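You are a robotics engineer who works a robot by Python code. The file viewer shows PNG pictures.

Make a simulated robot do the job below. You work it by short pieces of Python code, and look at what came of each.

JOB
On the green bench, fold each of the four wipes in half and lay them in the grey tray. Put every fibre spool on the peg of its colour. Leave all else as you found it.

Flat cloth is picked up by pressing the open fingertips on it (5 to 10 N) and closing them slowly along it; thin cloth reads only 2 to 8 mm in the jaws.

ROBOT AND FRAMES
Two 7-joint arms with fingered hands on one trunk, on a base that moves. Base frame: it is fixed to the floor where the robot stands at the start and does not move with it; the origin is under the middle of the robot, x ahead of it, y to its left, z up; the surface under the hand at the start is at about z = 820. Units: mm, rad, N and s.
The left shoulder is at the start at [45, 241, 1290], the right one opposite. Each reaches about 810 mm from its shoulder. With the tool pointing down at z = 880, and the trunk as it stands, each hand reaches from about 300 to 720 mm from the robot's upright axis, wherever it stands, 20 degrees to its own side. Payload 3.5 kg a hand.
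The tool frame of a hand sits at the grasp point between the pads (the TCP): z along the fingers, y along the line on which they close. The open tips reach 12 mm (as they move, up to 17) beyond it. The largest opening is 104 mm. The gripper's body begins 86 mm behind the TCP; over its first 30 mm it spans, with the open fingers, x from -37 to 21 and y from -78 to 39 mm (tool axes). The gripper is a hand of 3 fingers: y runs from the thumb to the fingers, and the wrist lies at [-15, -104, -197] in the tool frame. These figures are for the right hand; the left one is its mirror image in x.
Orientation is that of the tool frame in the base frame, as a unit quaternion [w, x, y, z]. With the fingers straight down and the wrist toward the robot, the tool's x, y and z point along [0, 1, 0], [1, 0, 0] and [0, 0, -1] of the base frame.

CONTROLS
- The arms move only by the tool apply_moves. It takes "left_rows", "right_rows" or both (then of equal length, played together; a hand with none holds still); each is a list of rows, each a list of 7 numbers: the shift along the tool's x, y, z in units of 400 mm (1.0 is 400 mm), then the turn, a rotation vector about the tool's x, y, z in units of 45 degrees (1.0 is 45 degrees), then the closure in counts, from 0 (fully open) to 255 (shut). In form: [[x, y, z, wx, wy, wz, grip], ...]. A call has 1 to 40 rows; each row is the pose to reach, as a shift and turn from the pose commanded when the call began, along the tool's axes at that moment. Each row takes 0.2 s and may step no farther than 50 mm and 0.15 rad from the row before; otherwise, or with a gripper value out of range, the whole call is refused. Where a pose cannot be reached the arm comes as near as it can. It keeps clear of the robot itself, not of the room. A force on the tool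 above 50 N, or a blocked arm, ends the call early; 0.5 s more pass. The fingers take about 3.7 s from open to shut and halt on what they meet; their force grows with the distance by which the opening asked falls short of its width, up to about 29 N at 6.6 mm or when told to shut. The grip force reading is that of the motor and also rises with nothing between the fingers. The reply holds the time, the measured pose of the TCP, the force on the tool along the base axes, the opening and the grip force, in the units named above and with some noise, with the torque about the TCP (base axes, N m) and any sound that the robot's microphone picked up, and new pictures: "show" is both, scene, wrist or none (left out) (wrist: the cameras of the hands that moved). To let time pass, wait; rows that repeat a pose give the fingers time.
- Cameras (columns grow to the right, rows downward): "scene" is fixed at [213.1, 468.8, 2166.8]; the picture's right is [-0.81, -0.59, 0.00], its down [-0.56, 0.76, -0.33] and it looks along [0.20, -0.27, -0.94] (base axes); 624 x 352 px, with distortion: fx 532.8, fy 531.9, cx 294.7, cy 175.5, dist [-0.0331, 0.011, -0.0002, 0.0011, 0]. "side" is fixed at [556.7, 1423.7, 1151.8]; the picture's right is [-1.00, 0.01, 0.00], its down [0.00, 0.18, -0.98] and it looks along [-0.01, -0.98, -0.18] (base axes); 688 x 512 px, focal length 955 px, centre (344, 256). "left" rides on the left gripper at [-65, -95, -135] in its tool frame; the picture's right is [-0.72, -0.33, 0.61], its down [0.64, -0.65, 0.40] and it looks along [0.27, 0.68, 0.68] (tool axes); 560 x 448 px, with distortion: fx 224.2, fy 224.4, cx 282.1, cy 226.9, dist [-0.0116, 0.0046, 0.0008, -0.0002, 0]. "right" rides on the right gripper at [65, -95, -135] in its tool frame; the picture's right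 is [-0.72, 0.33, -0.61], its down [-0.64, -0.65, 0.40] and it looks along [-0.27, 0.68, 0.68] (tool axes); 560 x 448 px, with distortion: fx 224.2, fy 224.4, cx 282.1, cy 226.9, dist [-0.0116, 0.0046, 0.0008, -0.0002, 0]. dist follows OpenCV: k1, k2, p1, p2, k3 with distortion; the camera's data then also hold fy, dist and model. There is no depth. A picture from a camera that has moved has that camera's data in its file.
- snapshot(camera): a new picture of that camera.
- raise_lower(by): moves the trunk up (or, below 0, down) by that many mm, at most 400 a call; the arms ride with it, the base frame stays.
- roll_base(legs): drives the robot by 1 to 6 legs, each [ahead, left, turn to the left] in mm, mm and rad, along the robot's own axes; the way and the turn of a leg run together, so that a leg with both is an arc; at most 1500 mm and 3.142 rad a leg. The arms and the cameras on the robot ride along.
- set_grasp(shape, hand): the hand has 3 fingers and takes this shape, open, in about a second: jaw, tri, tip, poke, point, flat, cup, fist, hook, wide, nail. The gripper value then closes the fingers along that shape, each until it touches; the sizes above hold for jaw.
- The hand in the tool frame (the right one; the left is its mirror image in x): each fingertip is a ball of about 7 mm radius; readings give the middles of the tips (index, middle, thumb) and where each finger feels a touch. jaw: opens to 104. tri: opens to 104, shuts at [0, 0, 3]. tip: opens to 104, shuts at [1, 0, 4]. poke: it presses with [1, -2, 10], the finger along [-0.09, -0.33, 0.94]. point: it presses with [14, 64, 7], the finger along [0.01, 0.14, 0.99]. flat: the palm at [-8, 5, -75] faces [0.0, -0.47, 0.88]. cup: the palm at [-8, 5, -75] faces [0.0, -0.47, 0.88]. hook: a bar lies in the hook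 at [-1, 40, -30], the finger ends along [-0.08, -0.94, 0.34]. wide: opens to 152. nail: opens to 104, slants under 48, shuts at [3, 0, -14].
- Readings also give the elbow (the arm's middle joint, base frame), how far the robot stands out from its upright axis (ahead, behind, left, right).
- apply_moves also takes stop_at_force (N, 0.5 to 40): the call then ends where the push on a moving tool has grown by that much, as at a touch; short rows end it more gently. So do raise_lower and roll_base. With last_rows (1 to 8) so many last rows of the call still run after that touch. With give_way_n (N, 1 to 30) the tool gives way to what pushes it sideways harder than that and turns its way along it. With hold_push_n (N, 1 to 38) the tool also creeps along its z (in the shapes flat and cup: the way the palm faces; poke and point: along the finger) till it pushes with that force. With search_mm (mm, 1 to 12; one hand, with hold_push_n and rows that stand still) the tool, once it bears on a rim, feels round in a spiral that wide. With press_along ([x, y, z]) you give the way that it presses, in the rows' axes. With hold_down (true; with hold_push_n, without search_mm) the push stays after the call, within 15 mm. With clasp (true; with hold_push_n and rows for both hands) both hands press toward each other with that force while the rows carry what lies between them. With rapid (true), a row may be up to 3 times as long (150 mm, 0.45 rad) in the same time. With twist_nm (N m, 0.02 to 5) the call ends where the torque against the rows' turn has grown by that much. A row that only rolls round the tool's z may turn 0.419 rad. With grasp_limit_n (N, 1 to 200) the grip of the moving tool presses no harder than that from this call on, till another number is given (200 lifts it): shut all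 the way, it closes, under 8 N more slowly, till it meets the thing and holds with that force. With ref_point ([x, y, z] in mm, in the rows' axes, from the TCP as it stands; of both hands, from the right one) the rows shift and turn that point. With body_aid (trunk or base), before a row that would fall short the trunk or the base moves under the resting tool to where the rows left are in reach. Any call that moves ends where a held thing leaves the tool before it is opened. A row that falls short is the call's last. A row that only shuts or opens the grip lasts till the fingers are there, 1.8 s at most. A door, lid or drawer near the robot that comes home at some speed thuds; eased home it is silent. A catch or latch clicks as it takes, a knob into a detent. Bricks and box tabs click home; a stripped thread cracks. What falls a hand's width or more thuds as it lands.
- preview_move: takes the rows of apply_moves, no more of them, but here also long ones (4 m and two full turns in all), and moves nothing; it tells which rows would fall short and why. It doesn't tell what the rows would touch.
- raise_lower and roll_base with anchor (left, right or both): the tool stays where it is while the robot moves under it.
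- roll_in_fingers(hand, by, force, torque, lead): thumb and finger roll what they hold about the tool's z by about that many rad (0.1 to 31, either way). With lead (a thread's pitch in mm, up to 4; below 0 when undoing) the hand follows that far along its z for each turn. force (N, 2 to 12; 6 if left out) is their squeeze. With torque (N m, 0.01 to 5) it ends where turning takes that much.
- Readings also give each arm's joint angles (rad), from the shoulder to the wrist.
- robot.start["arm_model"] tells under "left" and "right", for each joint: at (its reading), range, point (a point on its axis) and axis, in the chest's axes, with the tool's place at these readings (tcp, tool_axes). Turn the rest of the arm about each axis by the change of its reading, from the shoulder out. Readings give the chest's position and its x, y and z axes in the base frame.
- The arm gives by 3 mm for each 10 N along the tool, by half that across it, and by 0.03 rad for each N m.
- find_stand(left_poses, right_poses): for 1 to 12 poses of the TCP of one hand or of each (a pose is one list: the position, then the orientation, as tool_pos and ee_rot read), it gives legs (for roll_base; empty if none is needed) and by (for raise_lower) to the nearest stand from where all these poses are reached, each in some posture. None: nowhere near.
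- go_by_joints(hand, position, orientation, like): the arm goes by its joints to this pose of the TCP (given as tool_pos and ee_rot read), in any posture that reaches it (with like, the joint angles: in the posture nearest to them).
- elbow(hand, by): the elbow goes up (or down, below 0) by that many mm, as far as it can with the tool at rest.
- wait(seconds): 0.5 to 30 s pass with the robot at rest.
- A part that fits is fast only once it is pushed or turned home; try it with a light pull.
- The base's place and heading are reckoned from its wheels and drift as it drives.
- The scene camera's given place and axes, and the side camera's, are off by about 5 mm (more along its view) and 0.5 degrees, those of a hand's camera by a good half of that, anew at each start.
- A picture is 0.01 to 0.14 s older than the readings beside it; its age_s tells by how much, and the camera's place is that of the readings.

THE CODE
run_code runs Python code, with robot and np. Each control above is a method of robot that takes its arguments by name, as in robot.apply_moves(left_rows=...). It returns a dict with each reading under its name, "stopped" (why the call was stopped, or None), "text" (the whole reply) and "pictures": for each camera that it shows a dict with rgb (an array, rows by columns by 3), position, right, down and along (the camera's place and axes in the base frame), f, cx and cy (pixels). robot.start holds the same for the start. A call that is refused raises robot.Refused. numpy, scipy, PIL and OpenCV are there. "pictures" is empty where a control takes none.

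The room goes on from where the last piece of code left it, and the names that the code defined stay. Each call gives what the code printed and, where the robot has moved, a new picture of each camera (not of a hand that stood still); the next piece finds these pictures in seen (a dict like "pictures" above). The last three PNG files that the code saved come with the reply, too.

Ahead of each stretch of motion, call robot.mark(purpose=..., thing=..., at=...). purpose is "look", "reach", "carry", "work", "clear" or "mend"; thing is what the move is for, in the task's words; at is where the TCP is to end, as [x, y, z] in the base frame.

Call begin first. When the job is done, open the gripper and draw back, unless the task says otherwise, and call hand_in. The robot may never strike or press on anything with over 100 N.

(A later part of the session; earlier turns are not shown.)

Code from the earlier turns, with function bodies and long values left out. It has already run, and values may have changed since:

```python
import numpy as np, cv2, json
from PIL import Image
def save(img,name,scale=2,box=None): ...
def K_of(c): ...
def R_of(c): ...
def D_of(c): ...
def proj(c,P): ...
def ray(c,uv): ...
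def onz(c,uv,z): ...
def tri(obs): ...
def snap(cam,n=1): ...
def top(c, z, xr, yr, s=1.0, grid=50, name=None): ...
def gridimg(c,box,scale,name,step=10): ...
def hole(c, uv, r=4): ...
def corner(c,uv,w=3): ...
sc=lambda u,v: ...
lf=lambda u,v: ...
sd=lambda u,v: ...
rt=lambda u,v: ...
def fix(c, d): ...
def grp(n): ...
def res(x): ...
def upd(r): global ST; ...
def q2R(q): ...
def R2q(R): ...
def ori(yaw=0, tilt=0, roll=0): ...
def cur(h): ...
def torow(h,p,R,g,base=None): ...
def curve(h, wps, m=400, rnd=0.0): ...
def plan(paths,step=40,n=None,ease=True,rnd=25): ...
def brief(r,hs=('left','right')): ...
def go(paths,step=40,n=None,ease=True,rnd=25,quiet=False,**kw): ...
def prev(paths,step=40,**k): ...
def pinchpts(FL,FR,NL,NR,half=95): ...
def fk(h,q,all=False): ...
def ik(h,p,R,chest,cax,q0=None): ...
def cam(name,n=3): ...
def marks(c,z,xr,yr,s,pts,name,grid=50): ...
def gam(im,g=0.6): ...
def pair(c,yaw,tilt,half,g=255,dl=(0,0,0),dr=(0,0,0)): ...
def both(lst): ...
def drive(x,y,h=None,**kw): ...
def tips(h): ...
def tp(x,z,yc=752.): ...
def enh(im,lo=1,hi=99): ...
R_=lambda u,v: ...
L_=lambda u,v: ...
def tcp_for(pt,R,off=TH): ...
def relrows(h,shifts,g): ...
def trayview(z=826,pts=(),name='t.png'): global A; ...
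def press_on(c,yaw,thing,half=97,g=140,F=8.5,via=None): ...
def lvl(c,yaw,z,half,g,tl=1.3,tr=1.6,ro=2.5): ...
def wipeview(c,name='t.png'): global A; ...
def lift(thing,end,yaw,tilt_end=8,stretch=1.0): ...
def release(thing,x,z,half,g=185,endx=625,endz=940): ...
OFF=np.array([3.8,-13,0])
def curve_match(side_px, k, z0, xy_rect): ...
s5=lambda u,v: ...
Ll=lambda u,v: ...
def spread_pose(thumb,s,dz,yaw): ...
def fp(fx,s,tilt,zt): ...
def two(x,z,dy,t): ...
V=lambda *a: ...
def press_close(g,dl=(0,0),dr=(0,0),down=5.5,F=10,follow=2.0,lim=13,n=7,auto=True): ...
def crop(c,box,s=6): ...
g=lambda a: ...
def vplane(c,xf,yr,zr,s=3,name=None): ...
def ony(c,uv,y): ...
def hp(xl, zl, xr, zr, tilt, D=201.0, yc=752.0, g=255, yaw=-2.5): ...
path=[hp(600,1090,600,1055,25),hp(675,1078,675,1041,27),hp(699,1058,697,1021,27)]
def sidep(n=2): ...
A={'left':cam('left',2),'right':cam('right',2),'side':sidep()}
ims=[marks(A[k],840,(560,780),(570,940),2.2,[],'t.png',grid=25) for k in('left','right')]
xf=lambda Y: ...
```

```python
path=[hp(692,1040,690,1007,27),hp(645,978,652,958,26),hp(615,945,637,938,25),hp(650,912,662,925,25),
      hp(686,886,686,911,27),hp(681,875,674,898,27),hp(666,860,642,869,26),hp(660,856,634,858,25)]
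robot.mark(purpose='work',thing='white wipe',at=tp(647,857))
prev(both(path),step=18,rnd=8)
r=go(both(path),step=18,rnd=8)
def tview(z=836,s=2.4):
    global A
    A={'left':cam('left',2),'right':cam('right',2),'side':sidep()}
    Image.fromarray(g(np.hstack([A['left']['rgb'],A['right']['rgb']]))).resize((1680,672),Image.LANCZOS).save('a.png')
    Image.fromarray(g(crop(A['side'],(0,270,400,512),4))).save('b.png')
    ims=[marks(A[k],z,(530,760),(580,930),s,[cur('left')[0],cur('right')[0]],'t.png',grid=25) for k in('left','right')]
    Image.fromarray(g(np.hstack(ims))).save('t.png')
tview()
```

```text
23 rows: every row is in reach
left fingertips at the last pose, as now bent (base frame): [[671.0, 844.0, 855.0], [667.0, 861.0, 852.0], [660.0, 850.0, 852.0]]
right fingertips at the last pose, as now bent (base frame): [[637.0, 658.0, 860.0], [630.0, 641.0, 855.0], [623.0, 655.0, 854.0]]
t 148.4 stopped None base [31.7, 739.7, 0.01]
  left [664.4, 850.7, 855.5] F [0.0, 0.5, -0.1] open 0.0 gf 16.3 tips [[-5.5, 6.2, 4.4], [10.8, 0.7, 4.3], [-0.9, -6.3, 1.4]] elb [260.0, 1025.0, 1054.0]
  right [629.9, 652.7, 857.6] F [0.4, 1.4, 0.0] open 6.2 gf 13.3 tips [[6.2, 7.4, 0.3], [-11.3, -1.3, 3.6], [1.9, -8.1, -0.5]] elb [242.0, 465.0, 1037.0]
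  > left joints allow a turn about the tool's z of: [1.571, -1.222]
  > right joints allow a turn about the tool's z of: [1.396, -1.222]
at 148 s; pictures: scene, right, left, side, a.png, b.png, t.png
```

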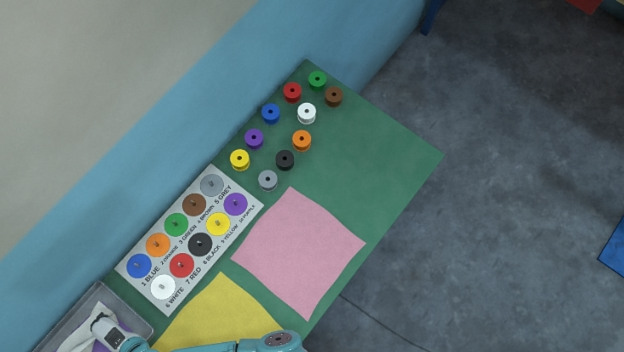

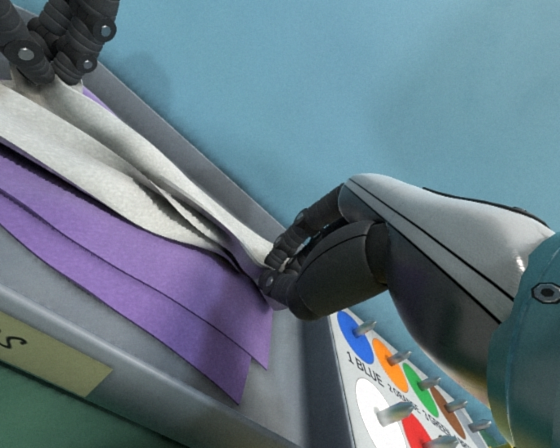

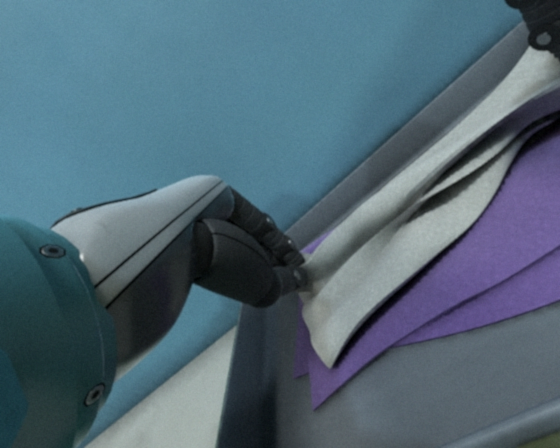

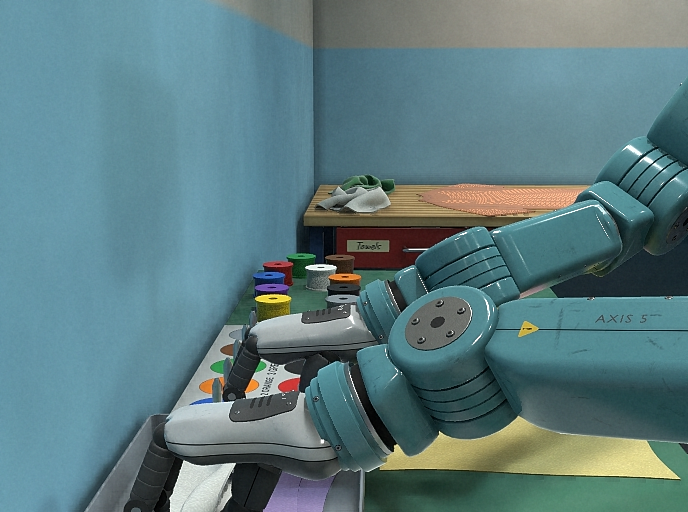

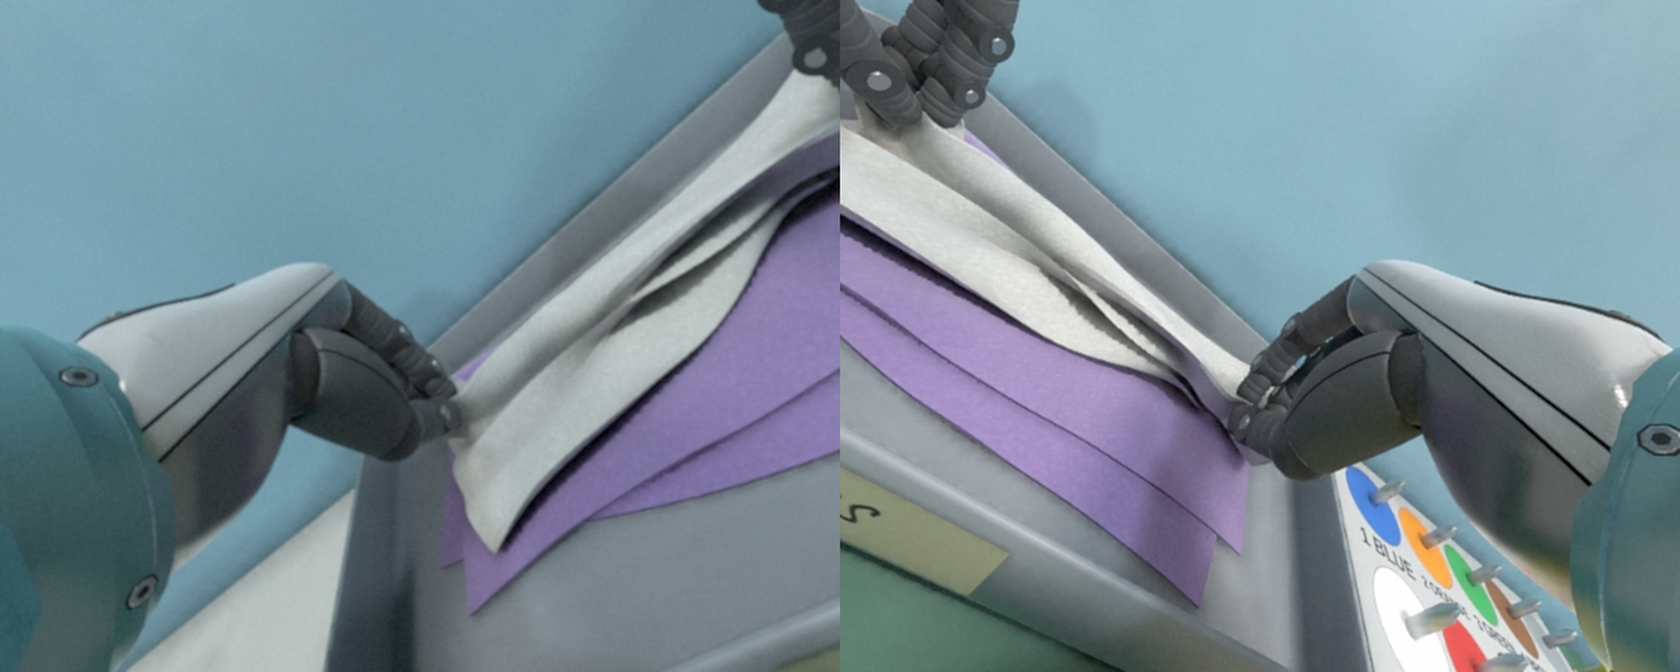

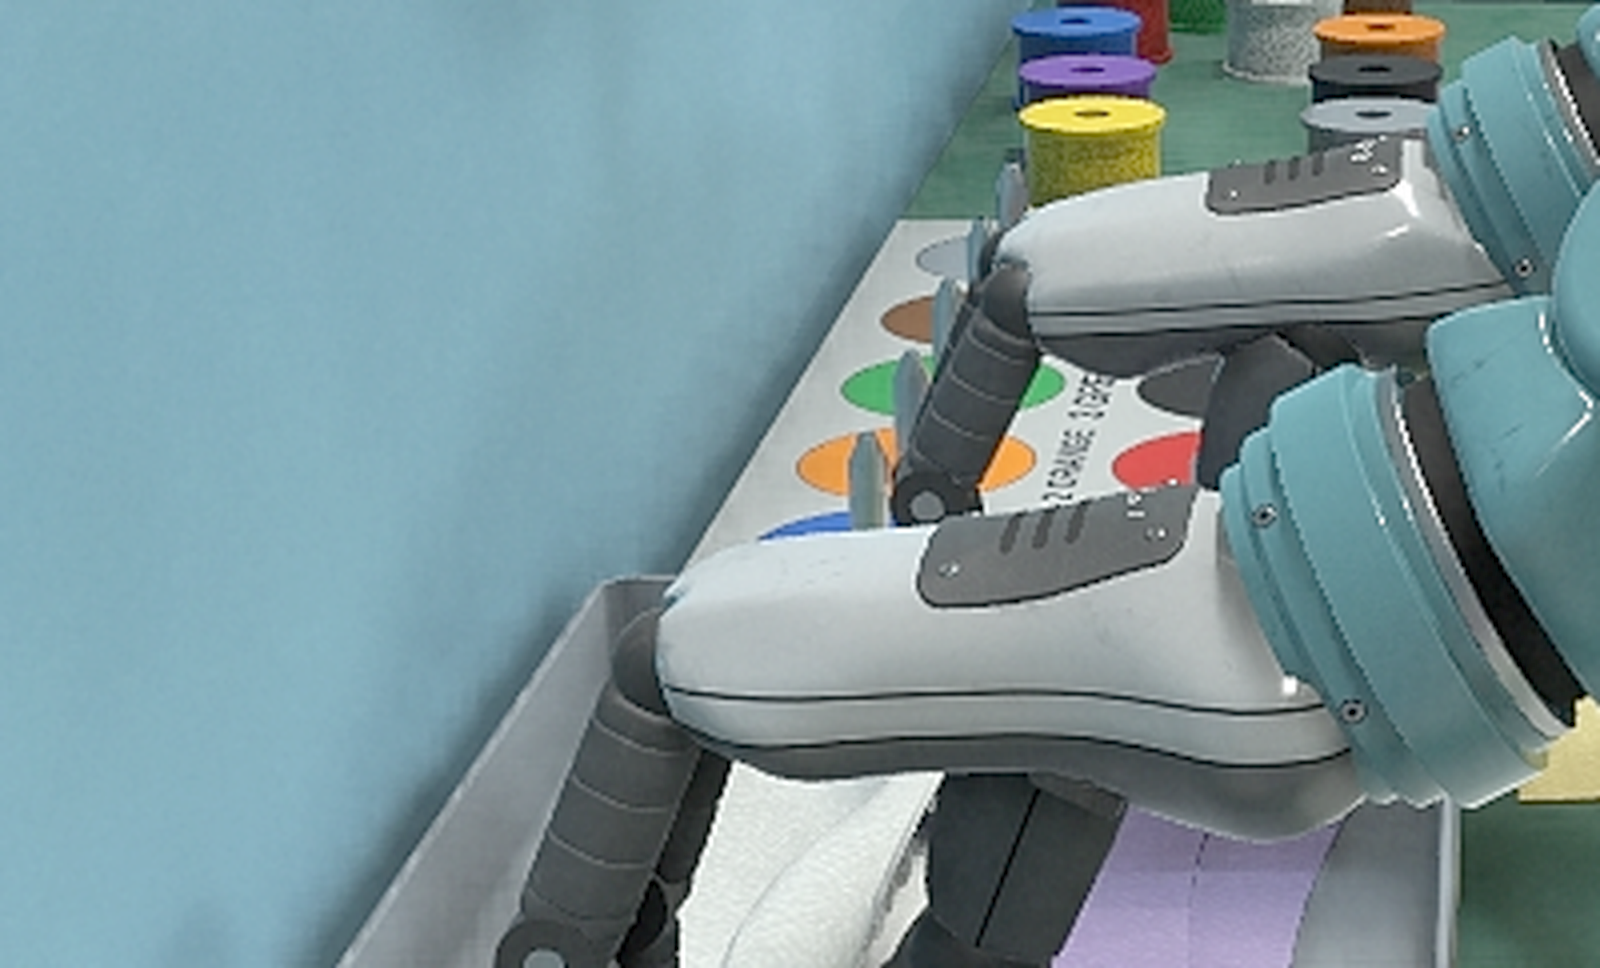

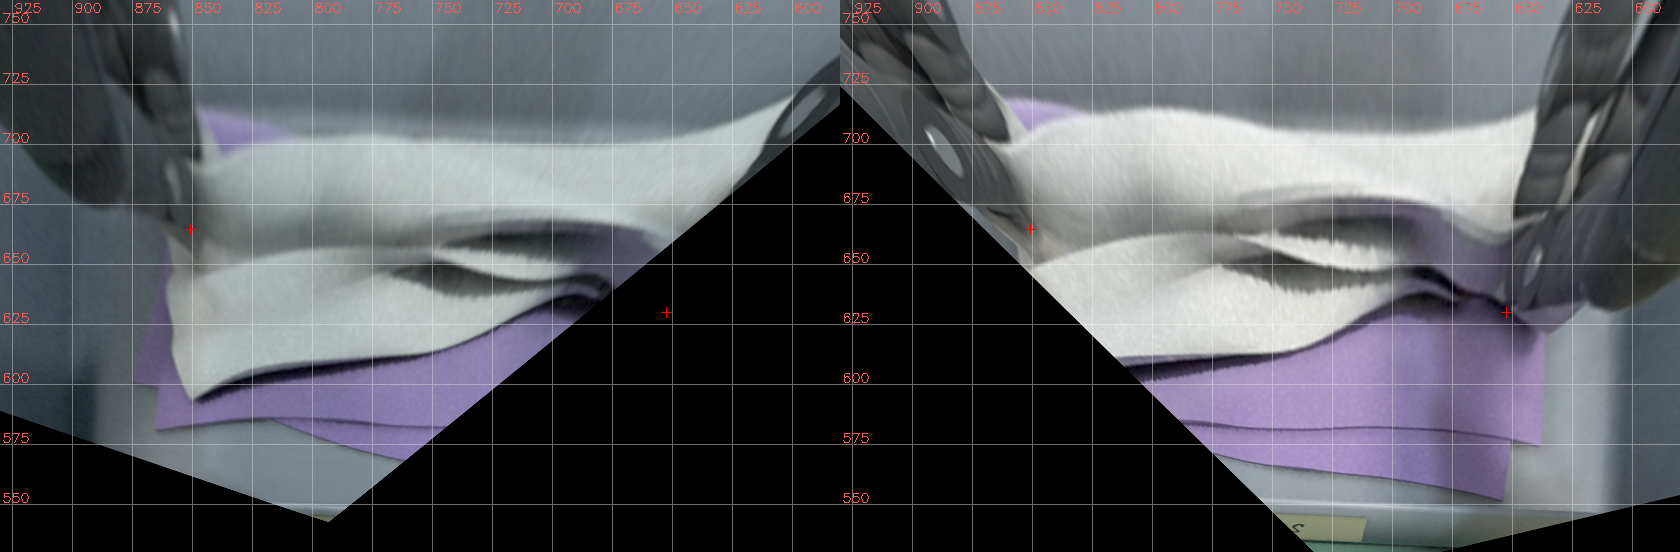

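```python
S=cam('scene',6); S=dict(S); S['position']=np.array(S['position'])+OFF
Image.fromarray(crop(S,(30,260,190,352),9)).save('a.png')
top(S,836,(530,760),(560,800),4,grid=25,name='t.png')
Image.fromarray(g(np.hstack([crop(A['left'],(400,20,560,180),5),crop(A['right'],(150,170,310,330),5)]))).save('b.png')
```

```text
at 148 s; pictures: a.png, t.png, b.png
```

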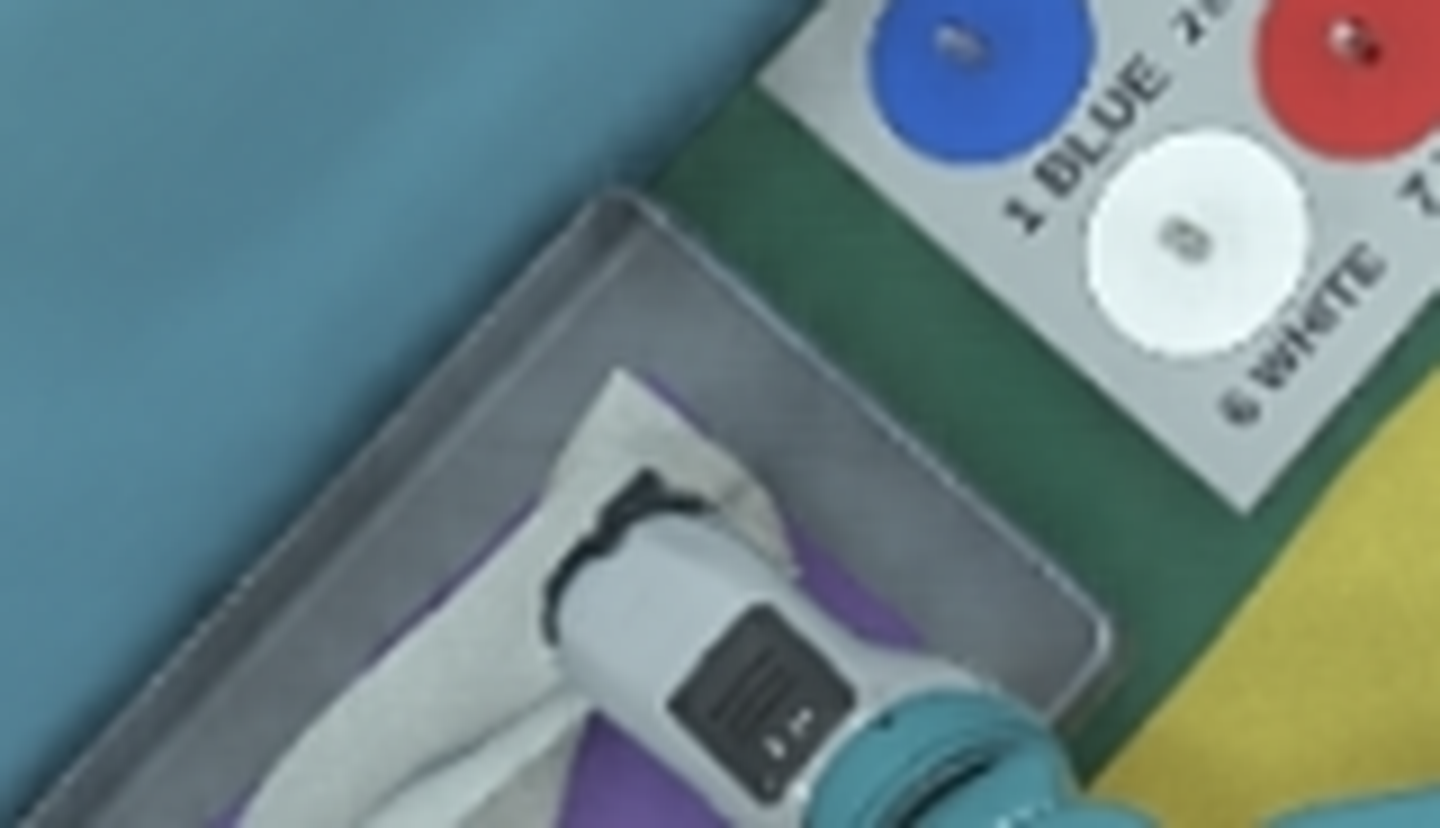

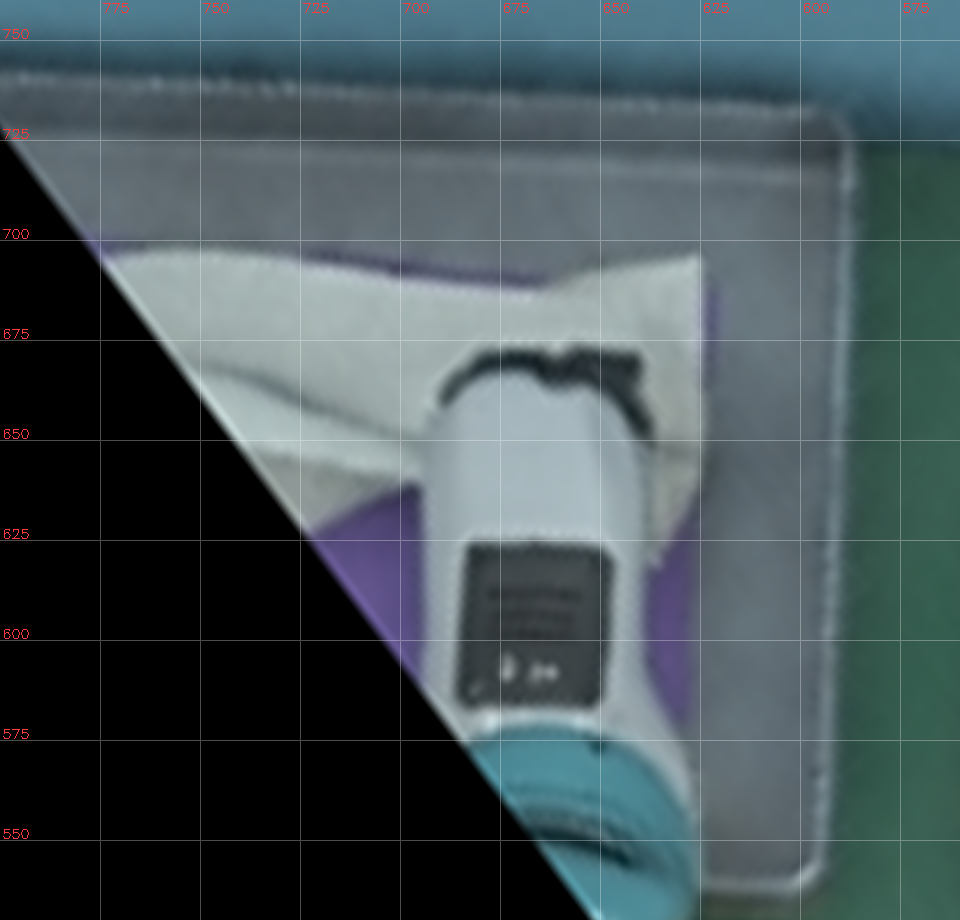

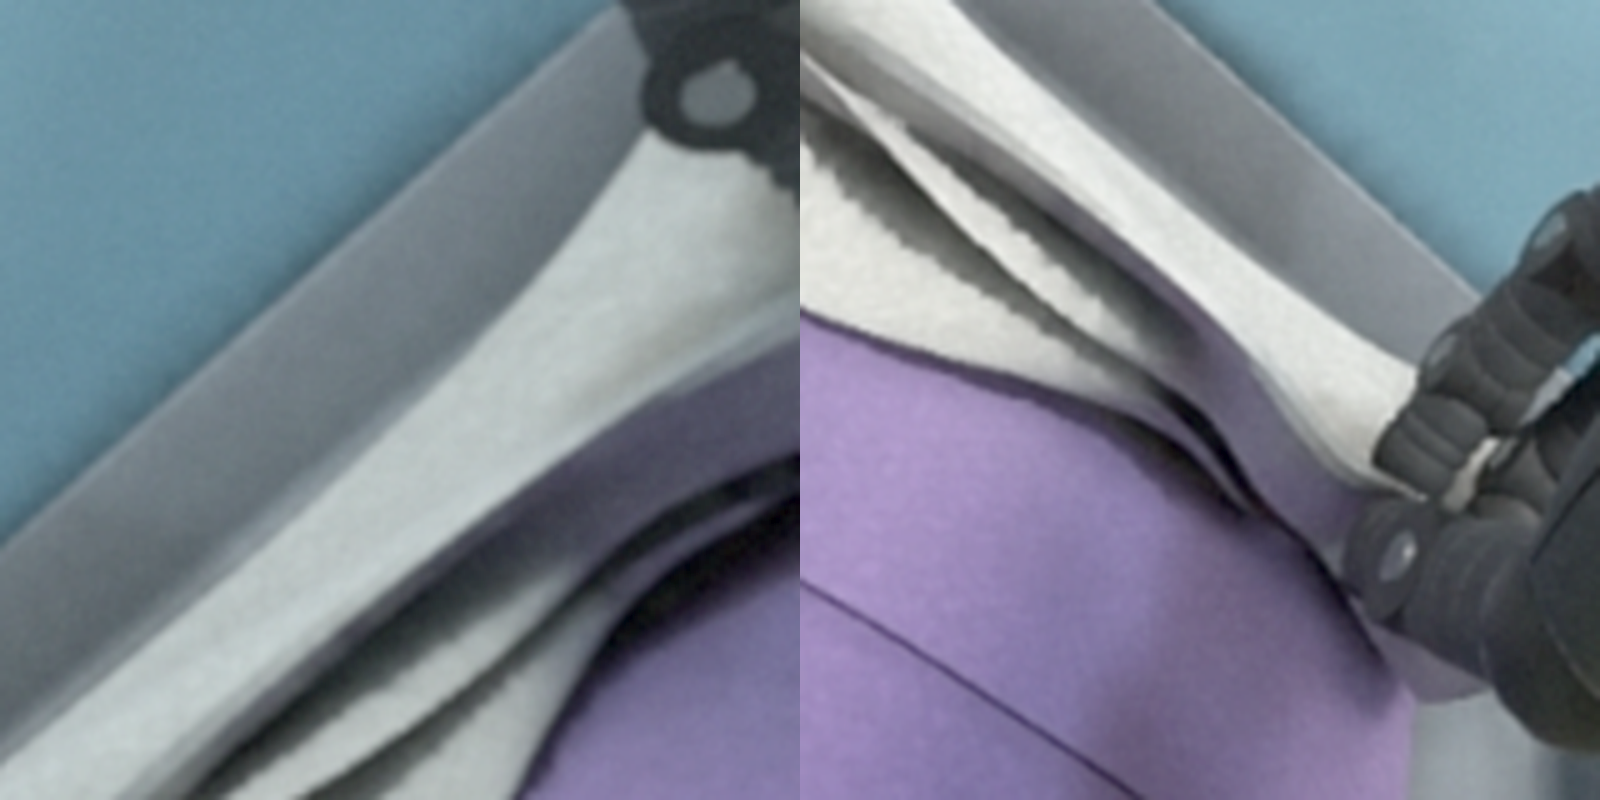

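```python
robot.mark(purpose='mend',thing='white wipe',at=[560.,668.,872.])
def hp2(xl,zl,xr,zr,tilt,D=201.,yl=850.,yaw=-2.5):
    a,b=hp(xl,zl,xr,zr,tilt,D,yaw=yaw); d=np.array([0,yl-a[0][1],0])
    return (a[0]+d,a[1],255),(b[0]+d,b[1],255)
path=[hp2(652,859,605,864,23,yl=848,yaw=-6),hp2(640,861,562,872,20,yl=845,yaw=-10)]
for w in path: print(w[0][0].round(),w[1][0].round())
r=go(both(path),step=14,rnd=8)
def sview(z=836):
    S=cam('scene',5); S=dict(S); S['position']=np.array(S['position'])+OFF
    top(S,z,(500,760),(560,800),4,grid=25,name='b.png')
tview(); sview()
```

```text
[656. 848. 859.] [601. 655. 864.]
[644. 845. 861.] [558. 664. 872.]
t 150.5 stopped None base [31.7, 739.7, 0.01]
  left [643.6, 844.7, 861.3] F [-0.2, 0.5, -0.7] open 0.0 gf 15.7 tips [[-5.5, 6.2, 4.4], [10.8, 0.7, 4.3], [-0.9, -6.3, 1.4]] elb [264.0, 1054.0, 1064.0]
  right [557.7, 662.6, 872.6] F [0.7, 1.8, -0.3] open 6.2 gf 12.5 tips [[6.2, 7.4, 0.3], [-11.3, -1.3, 3.6], [1.9, -8.1, -0.5]] elb [210.0, 465.0, 1018.0]
  > left joints allow a turn about the tool's z of: [0.698, -1.571]
  > right joints allow a turn about the tool's z of: [0.873, -3.316]
at 151 s; pictures: scene, right, left, side, a.png, t.png, b.png
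```

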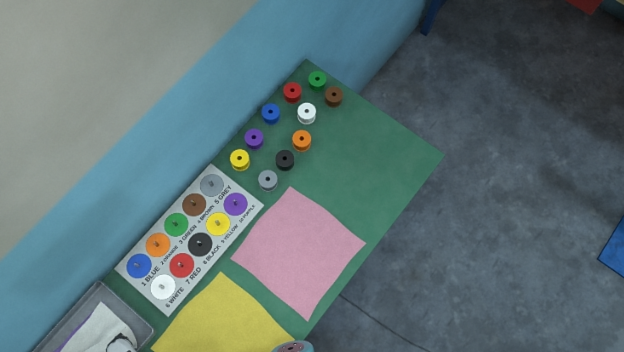

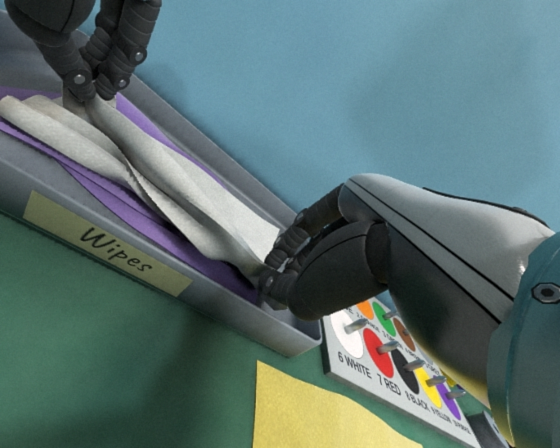

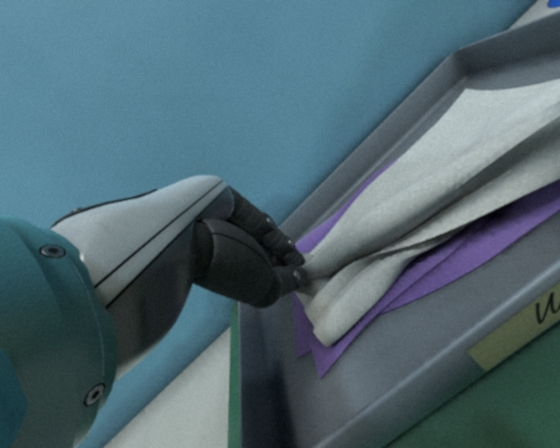

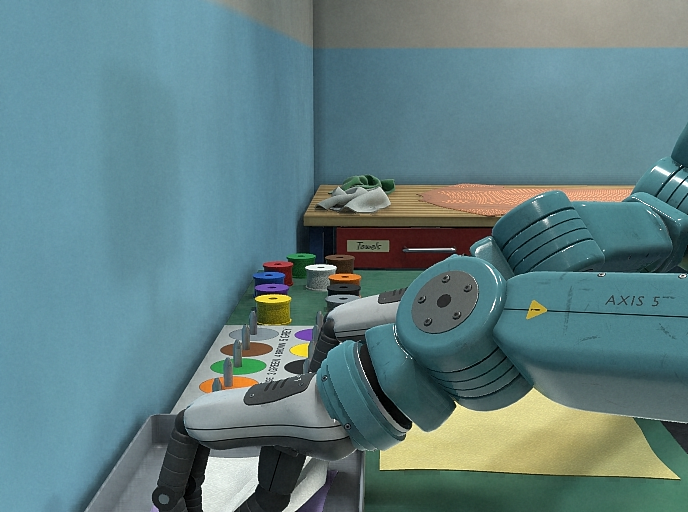

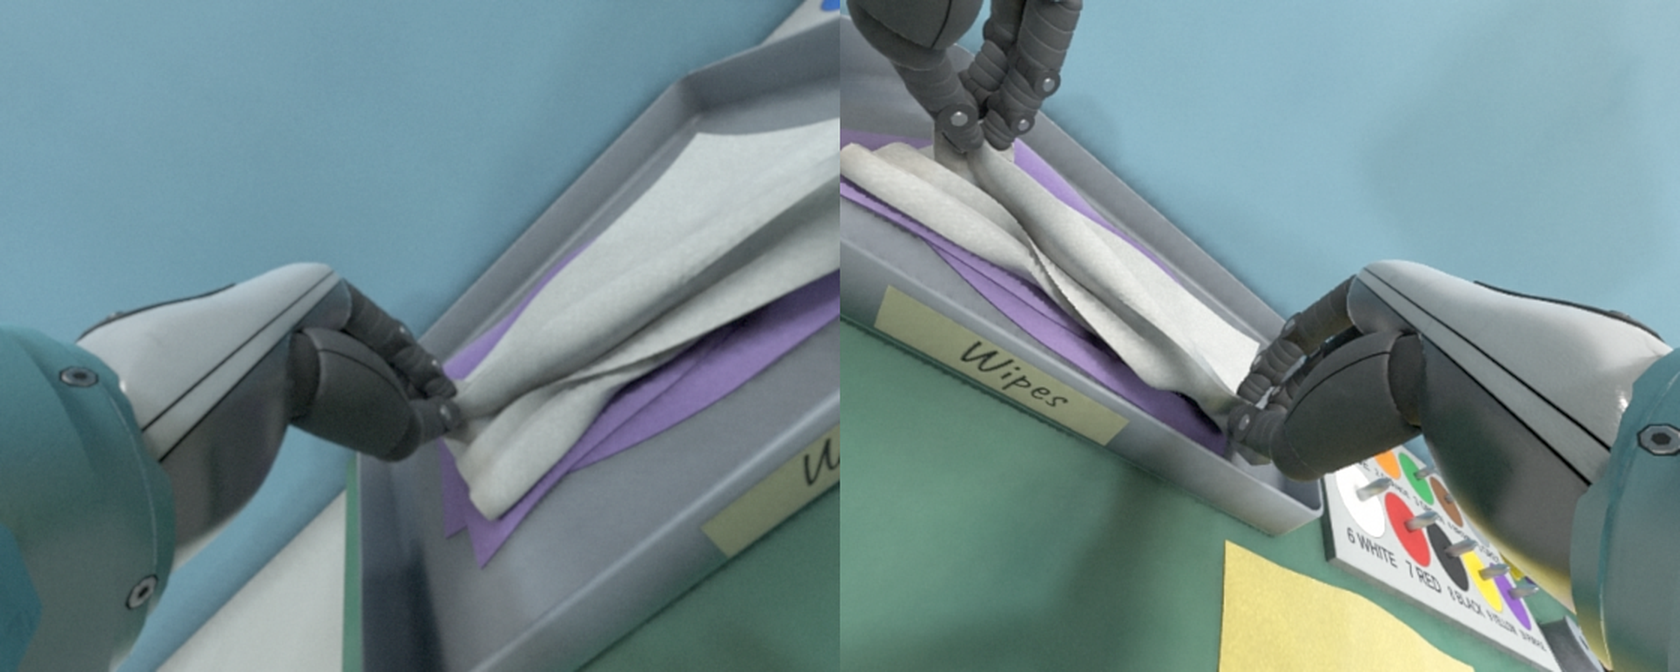

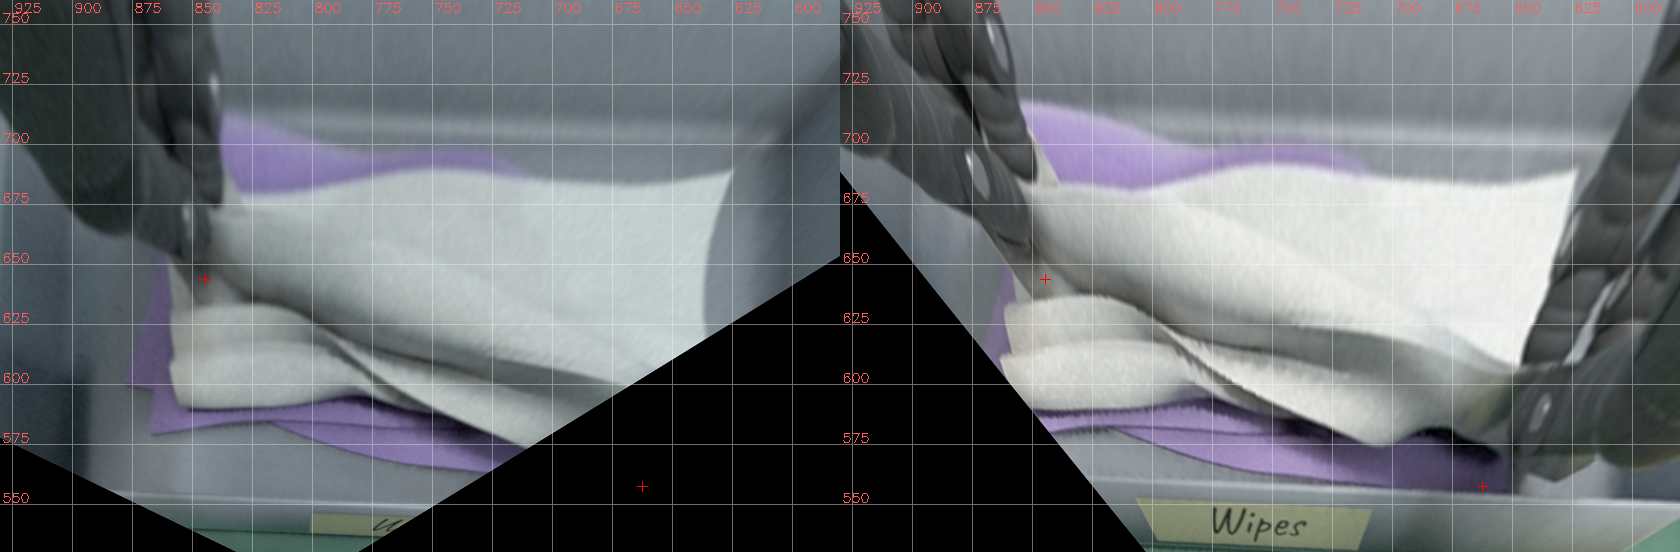

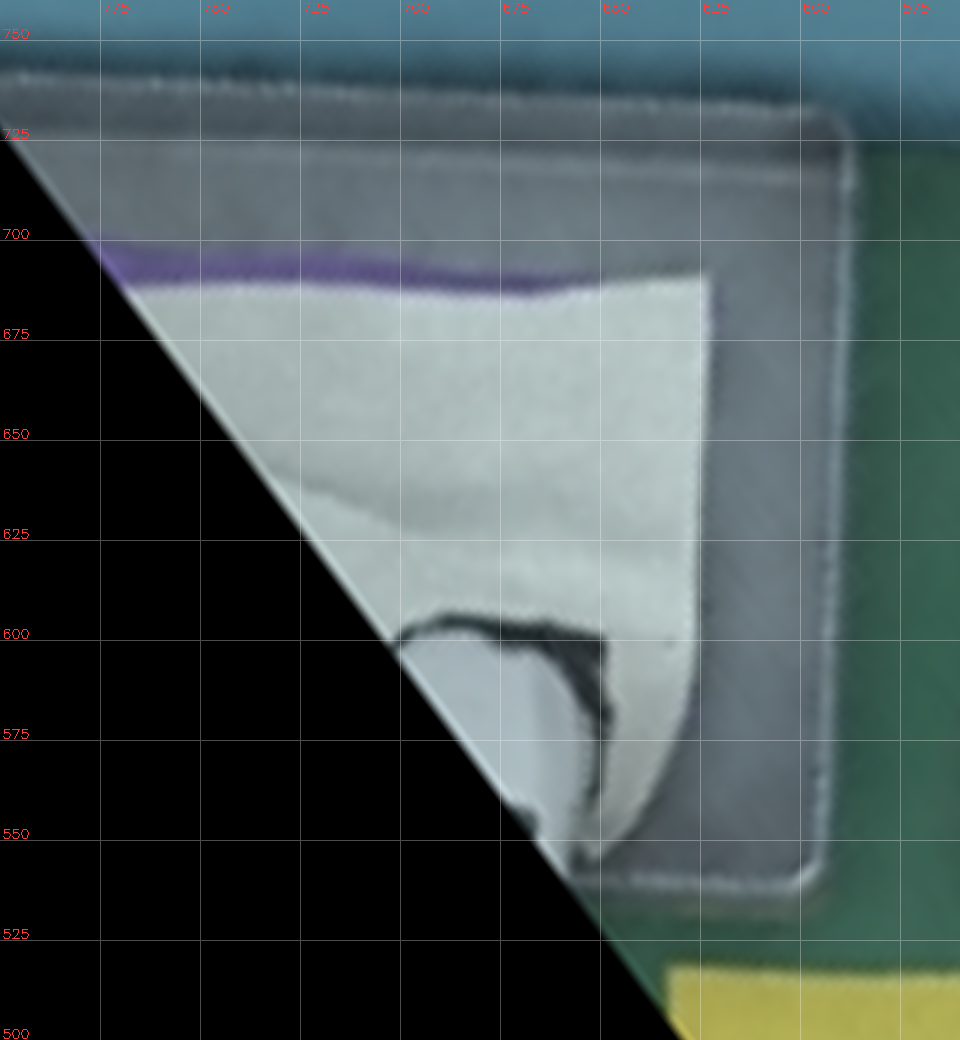

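```python
A={'left':cam('left',6),'right':cam('right',6)}
def e2(a,lo=None,hi=None):
    a=a.astype(float); lo=np.percentile(a,5) if lo is None else lo; hi=np.percentile(a,99.5) if hi is None else hi
    return (np.clip((a-lo)/(hi-lo),0,1)*255).astype(np.uint8)
Image.fromarray(e2(crop(A['right'],(0,60,300,320),5))).save('a.png')
Image.fromarray(e2(crop(A['left'],(270,70,560,390),4))).save('b.png')
```

```text
at 151 s; pictures: a.png, b.png
```

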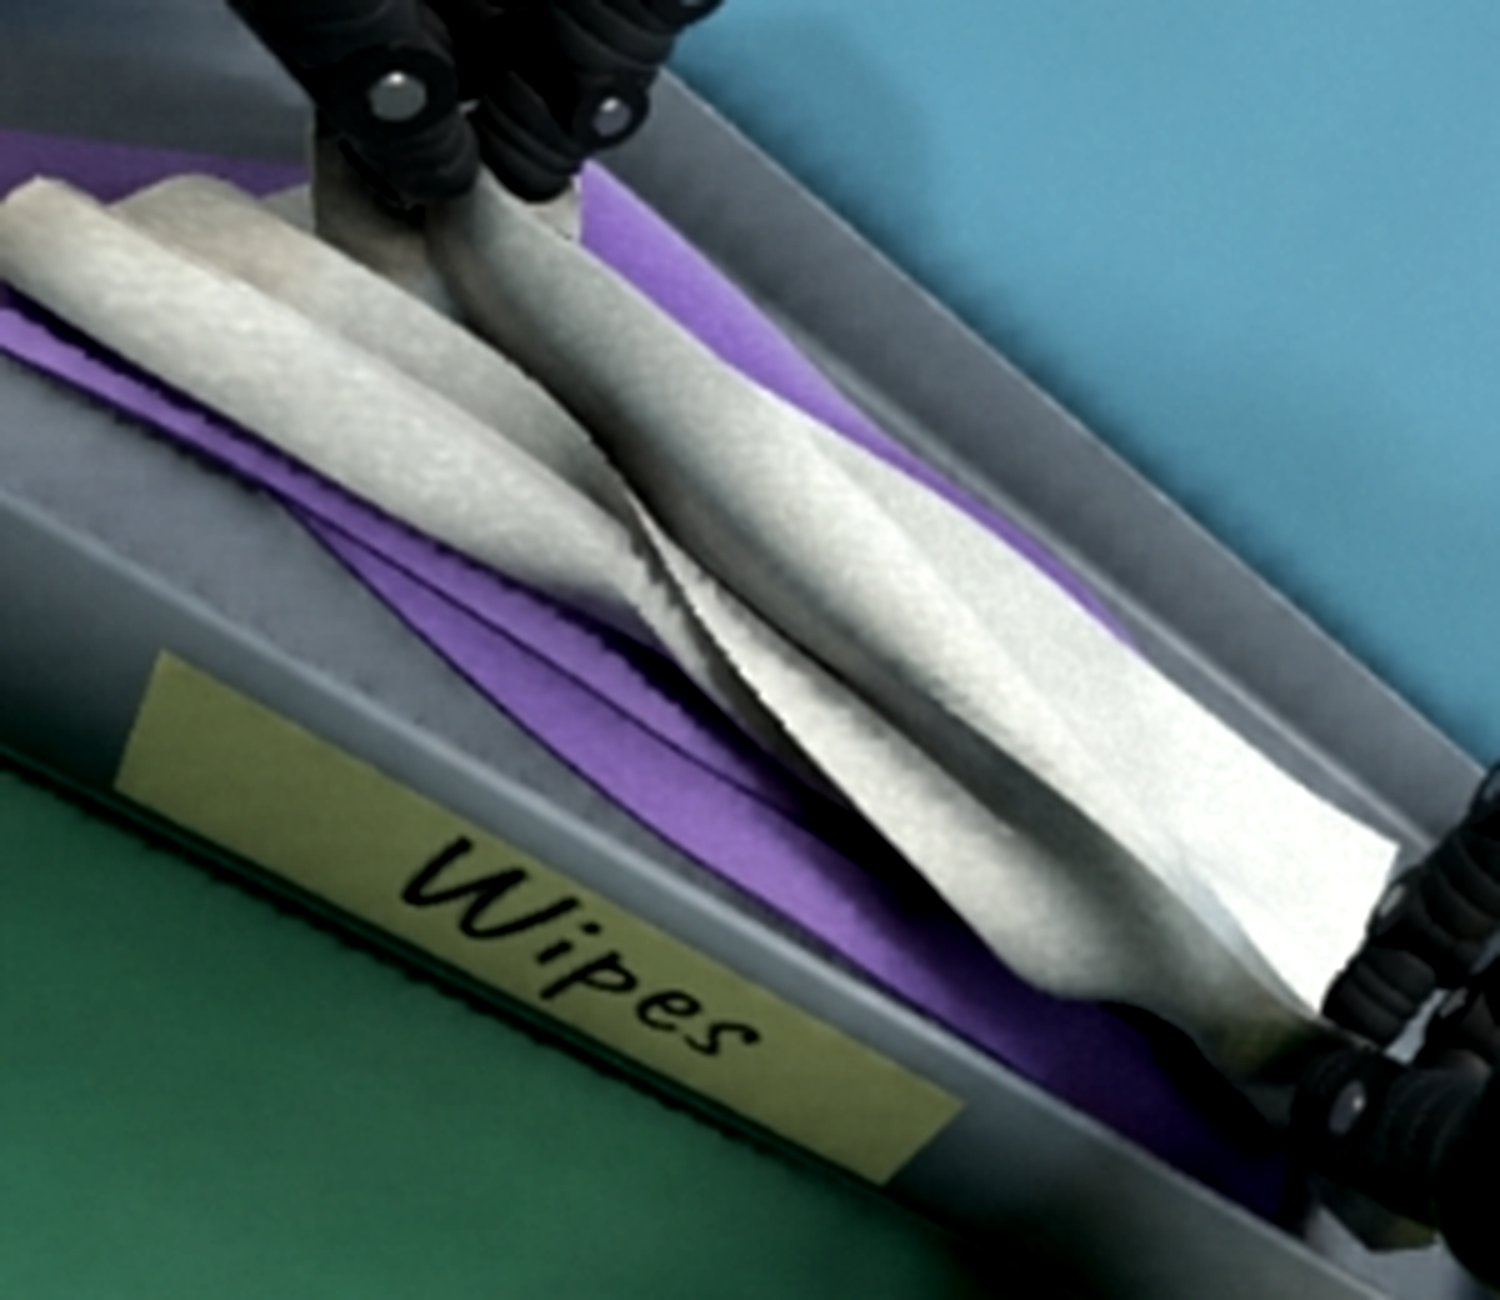

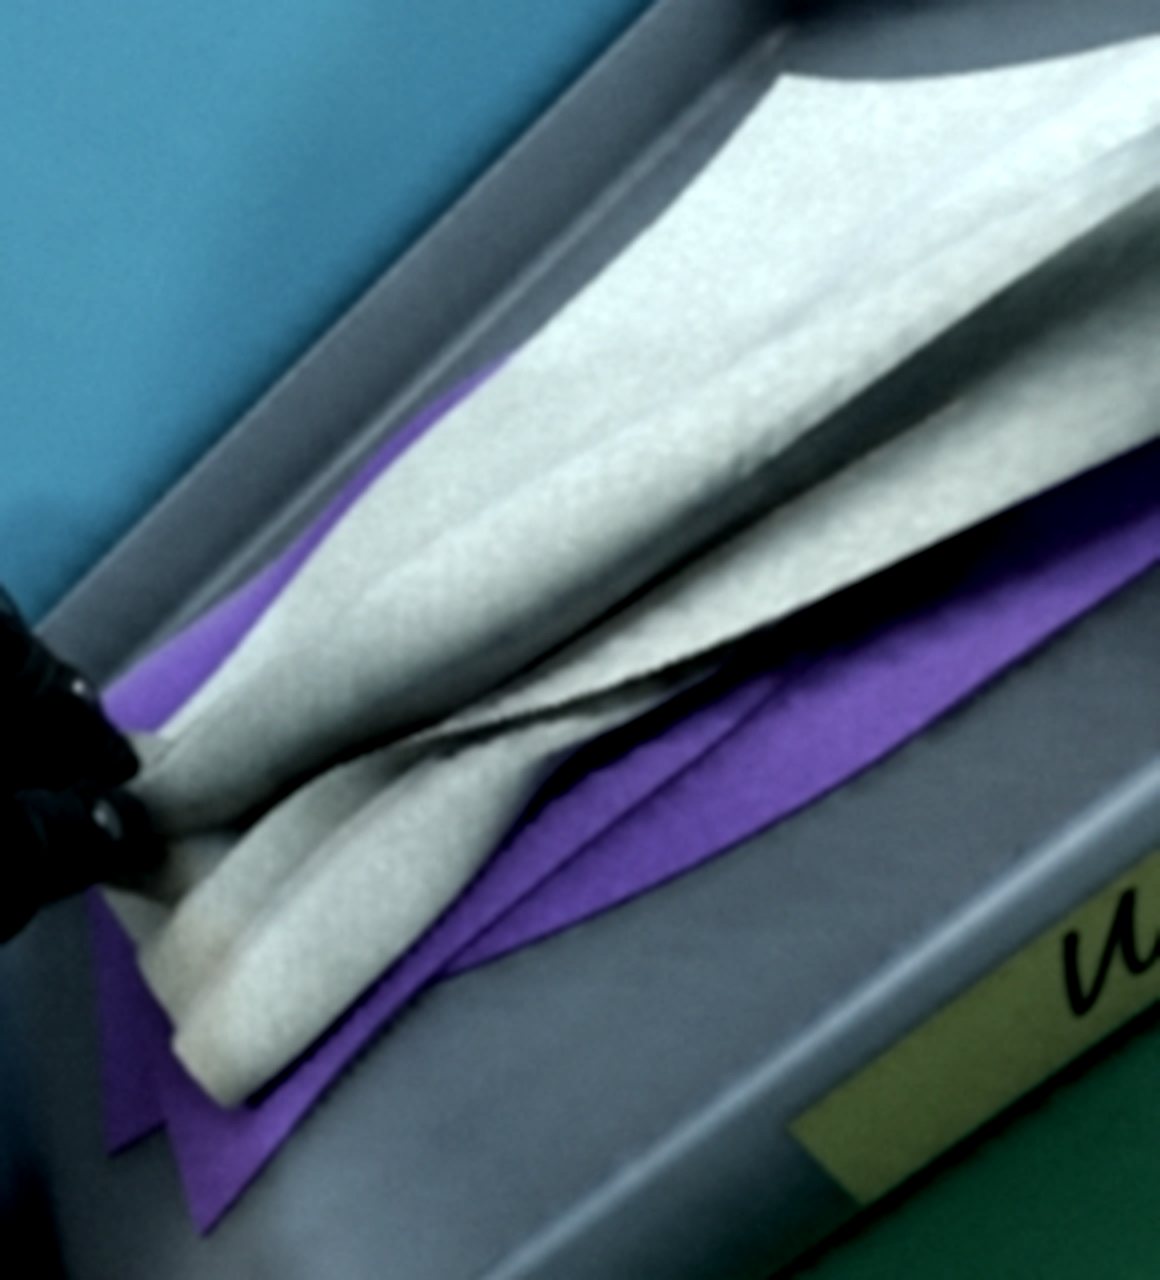

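```python
robot.mark(purpose='work',thing='white wipe',at=tp(622,850))
path=[hp(592,903,562,875,20,yc=752,yaw=-5),hp(563,924,562,876,20,yaw=-2.5),hp(570,895,565,870,20),hp(572,865,571,861,20),hp(590,854,587,851,22),hp(630,850,614,849,24)]
for w in path: print(w[0][0].round(),w[1][0].round())
r=go(both(path),step=16,rnd=8)
tview(); sview()
```

```text
[596. 852. 903.] [558. 657. 875.]
[567. 853. 924.] [558. 658. 876.]
[574. 855. 895.] [561. 656. 870.]
[576. 855. 865.] [567. 654. 861.]
[594. 854. 854.] [583. 654. 851.]
[634. 852. 850.] [610. 653. 849.]
t 154.9 stopped None base [31.7, 739.7, 0.01]
  left [635.0, 852.3, 850.4] F [-0.5, 0.4, 0.1] open 0.0 gf 16.1 tips [[-5.5, 6.2, 4.4], [10.8, 0.7, 4.3], [-0.9, -6.3, 1.4]] elb [244.0, 1043.0, 1046.0]
  right [609.8, 653.3, 849.3] F [0.1, 1.2, -0.1] open 6.2 gf 12.6 tips [[6.2, 7.4, 0.3], [-11.3, -1.3, 3.6], [1.9, -8.1, -0.5]] elb [229.0, 461.0, 1029.0]
  > left joints allow a turn about the tool's z of: [1.92, -1.571]
  > right joints allow a turn about the tool's z of: [1.047, -1.222]
at 155 s; pictures: scene, right, left, side, a.png, t.png, b.png
```

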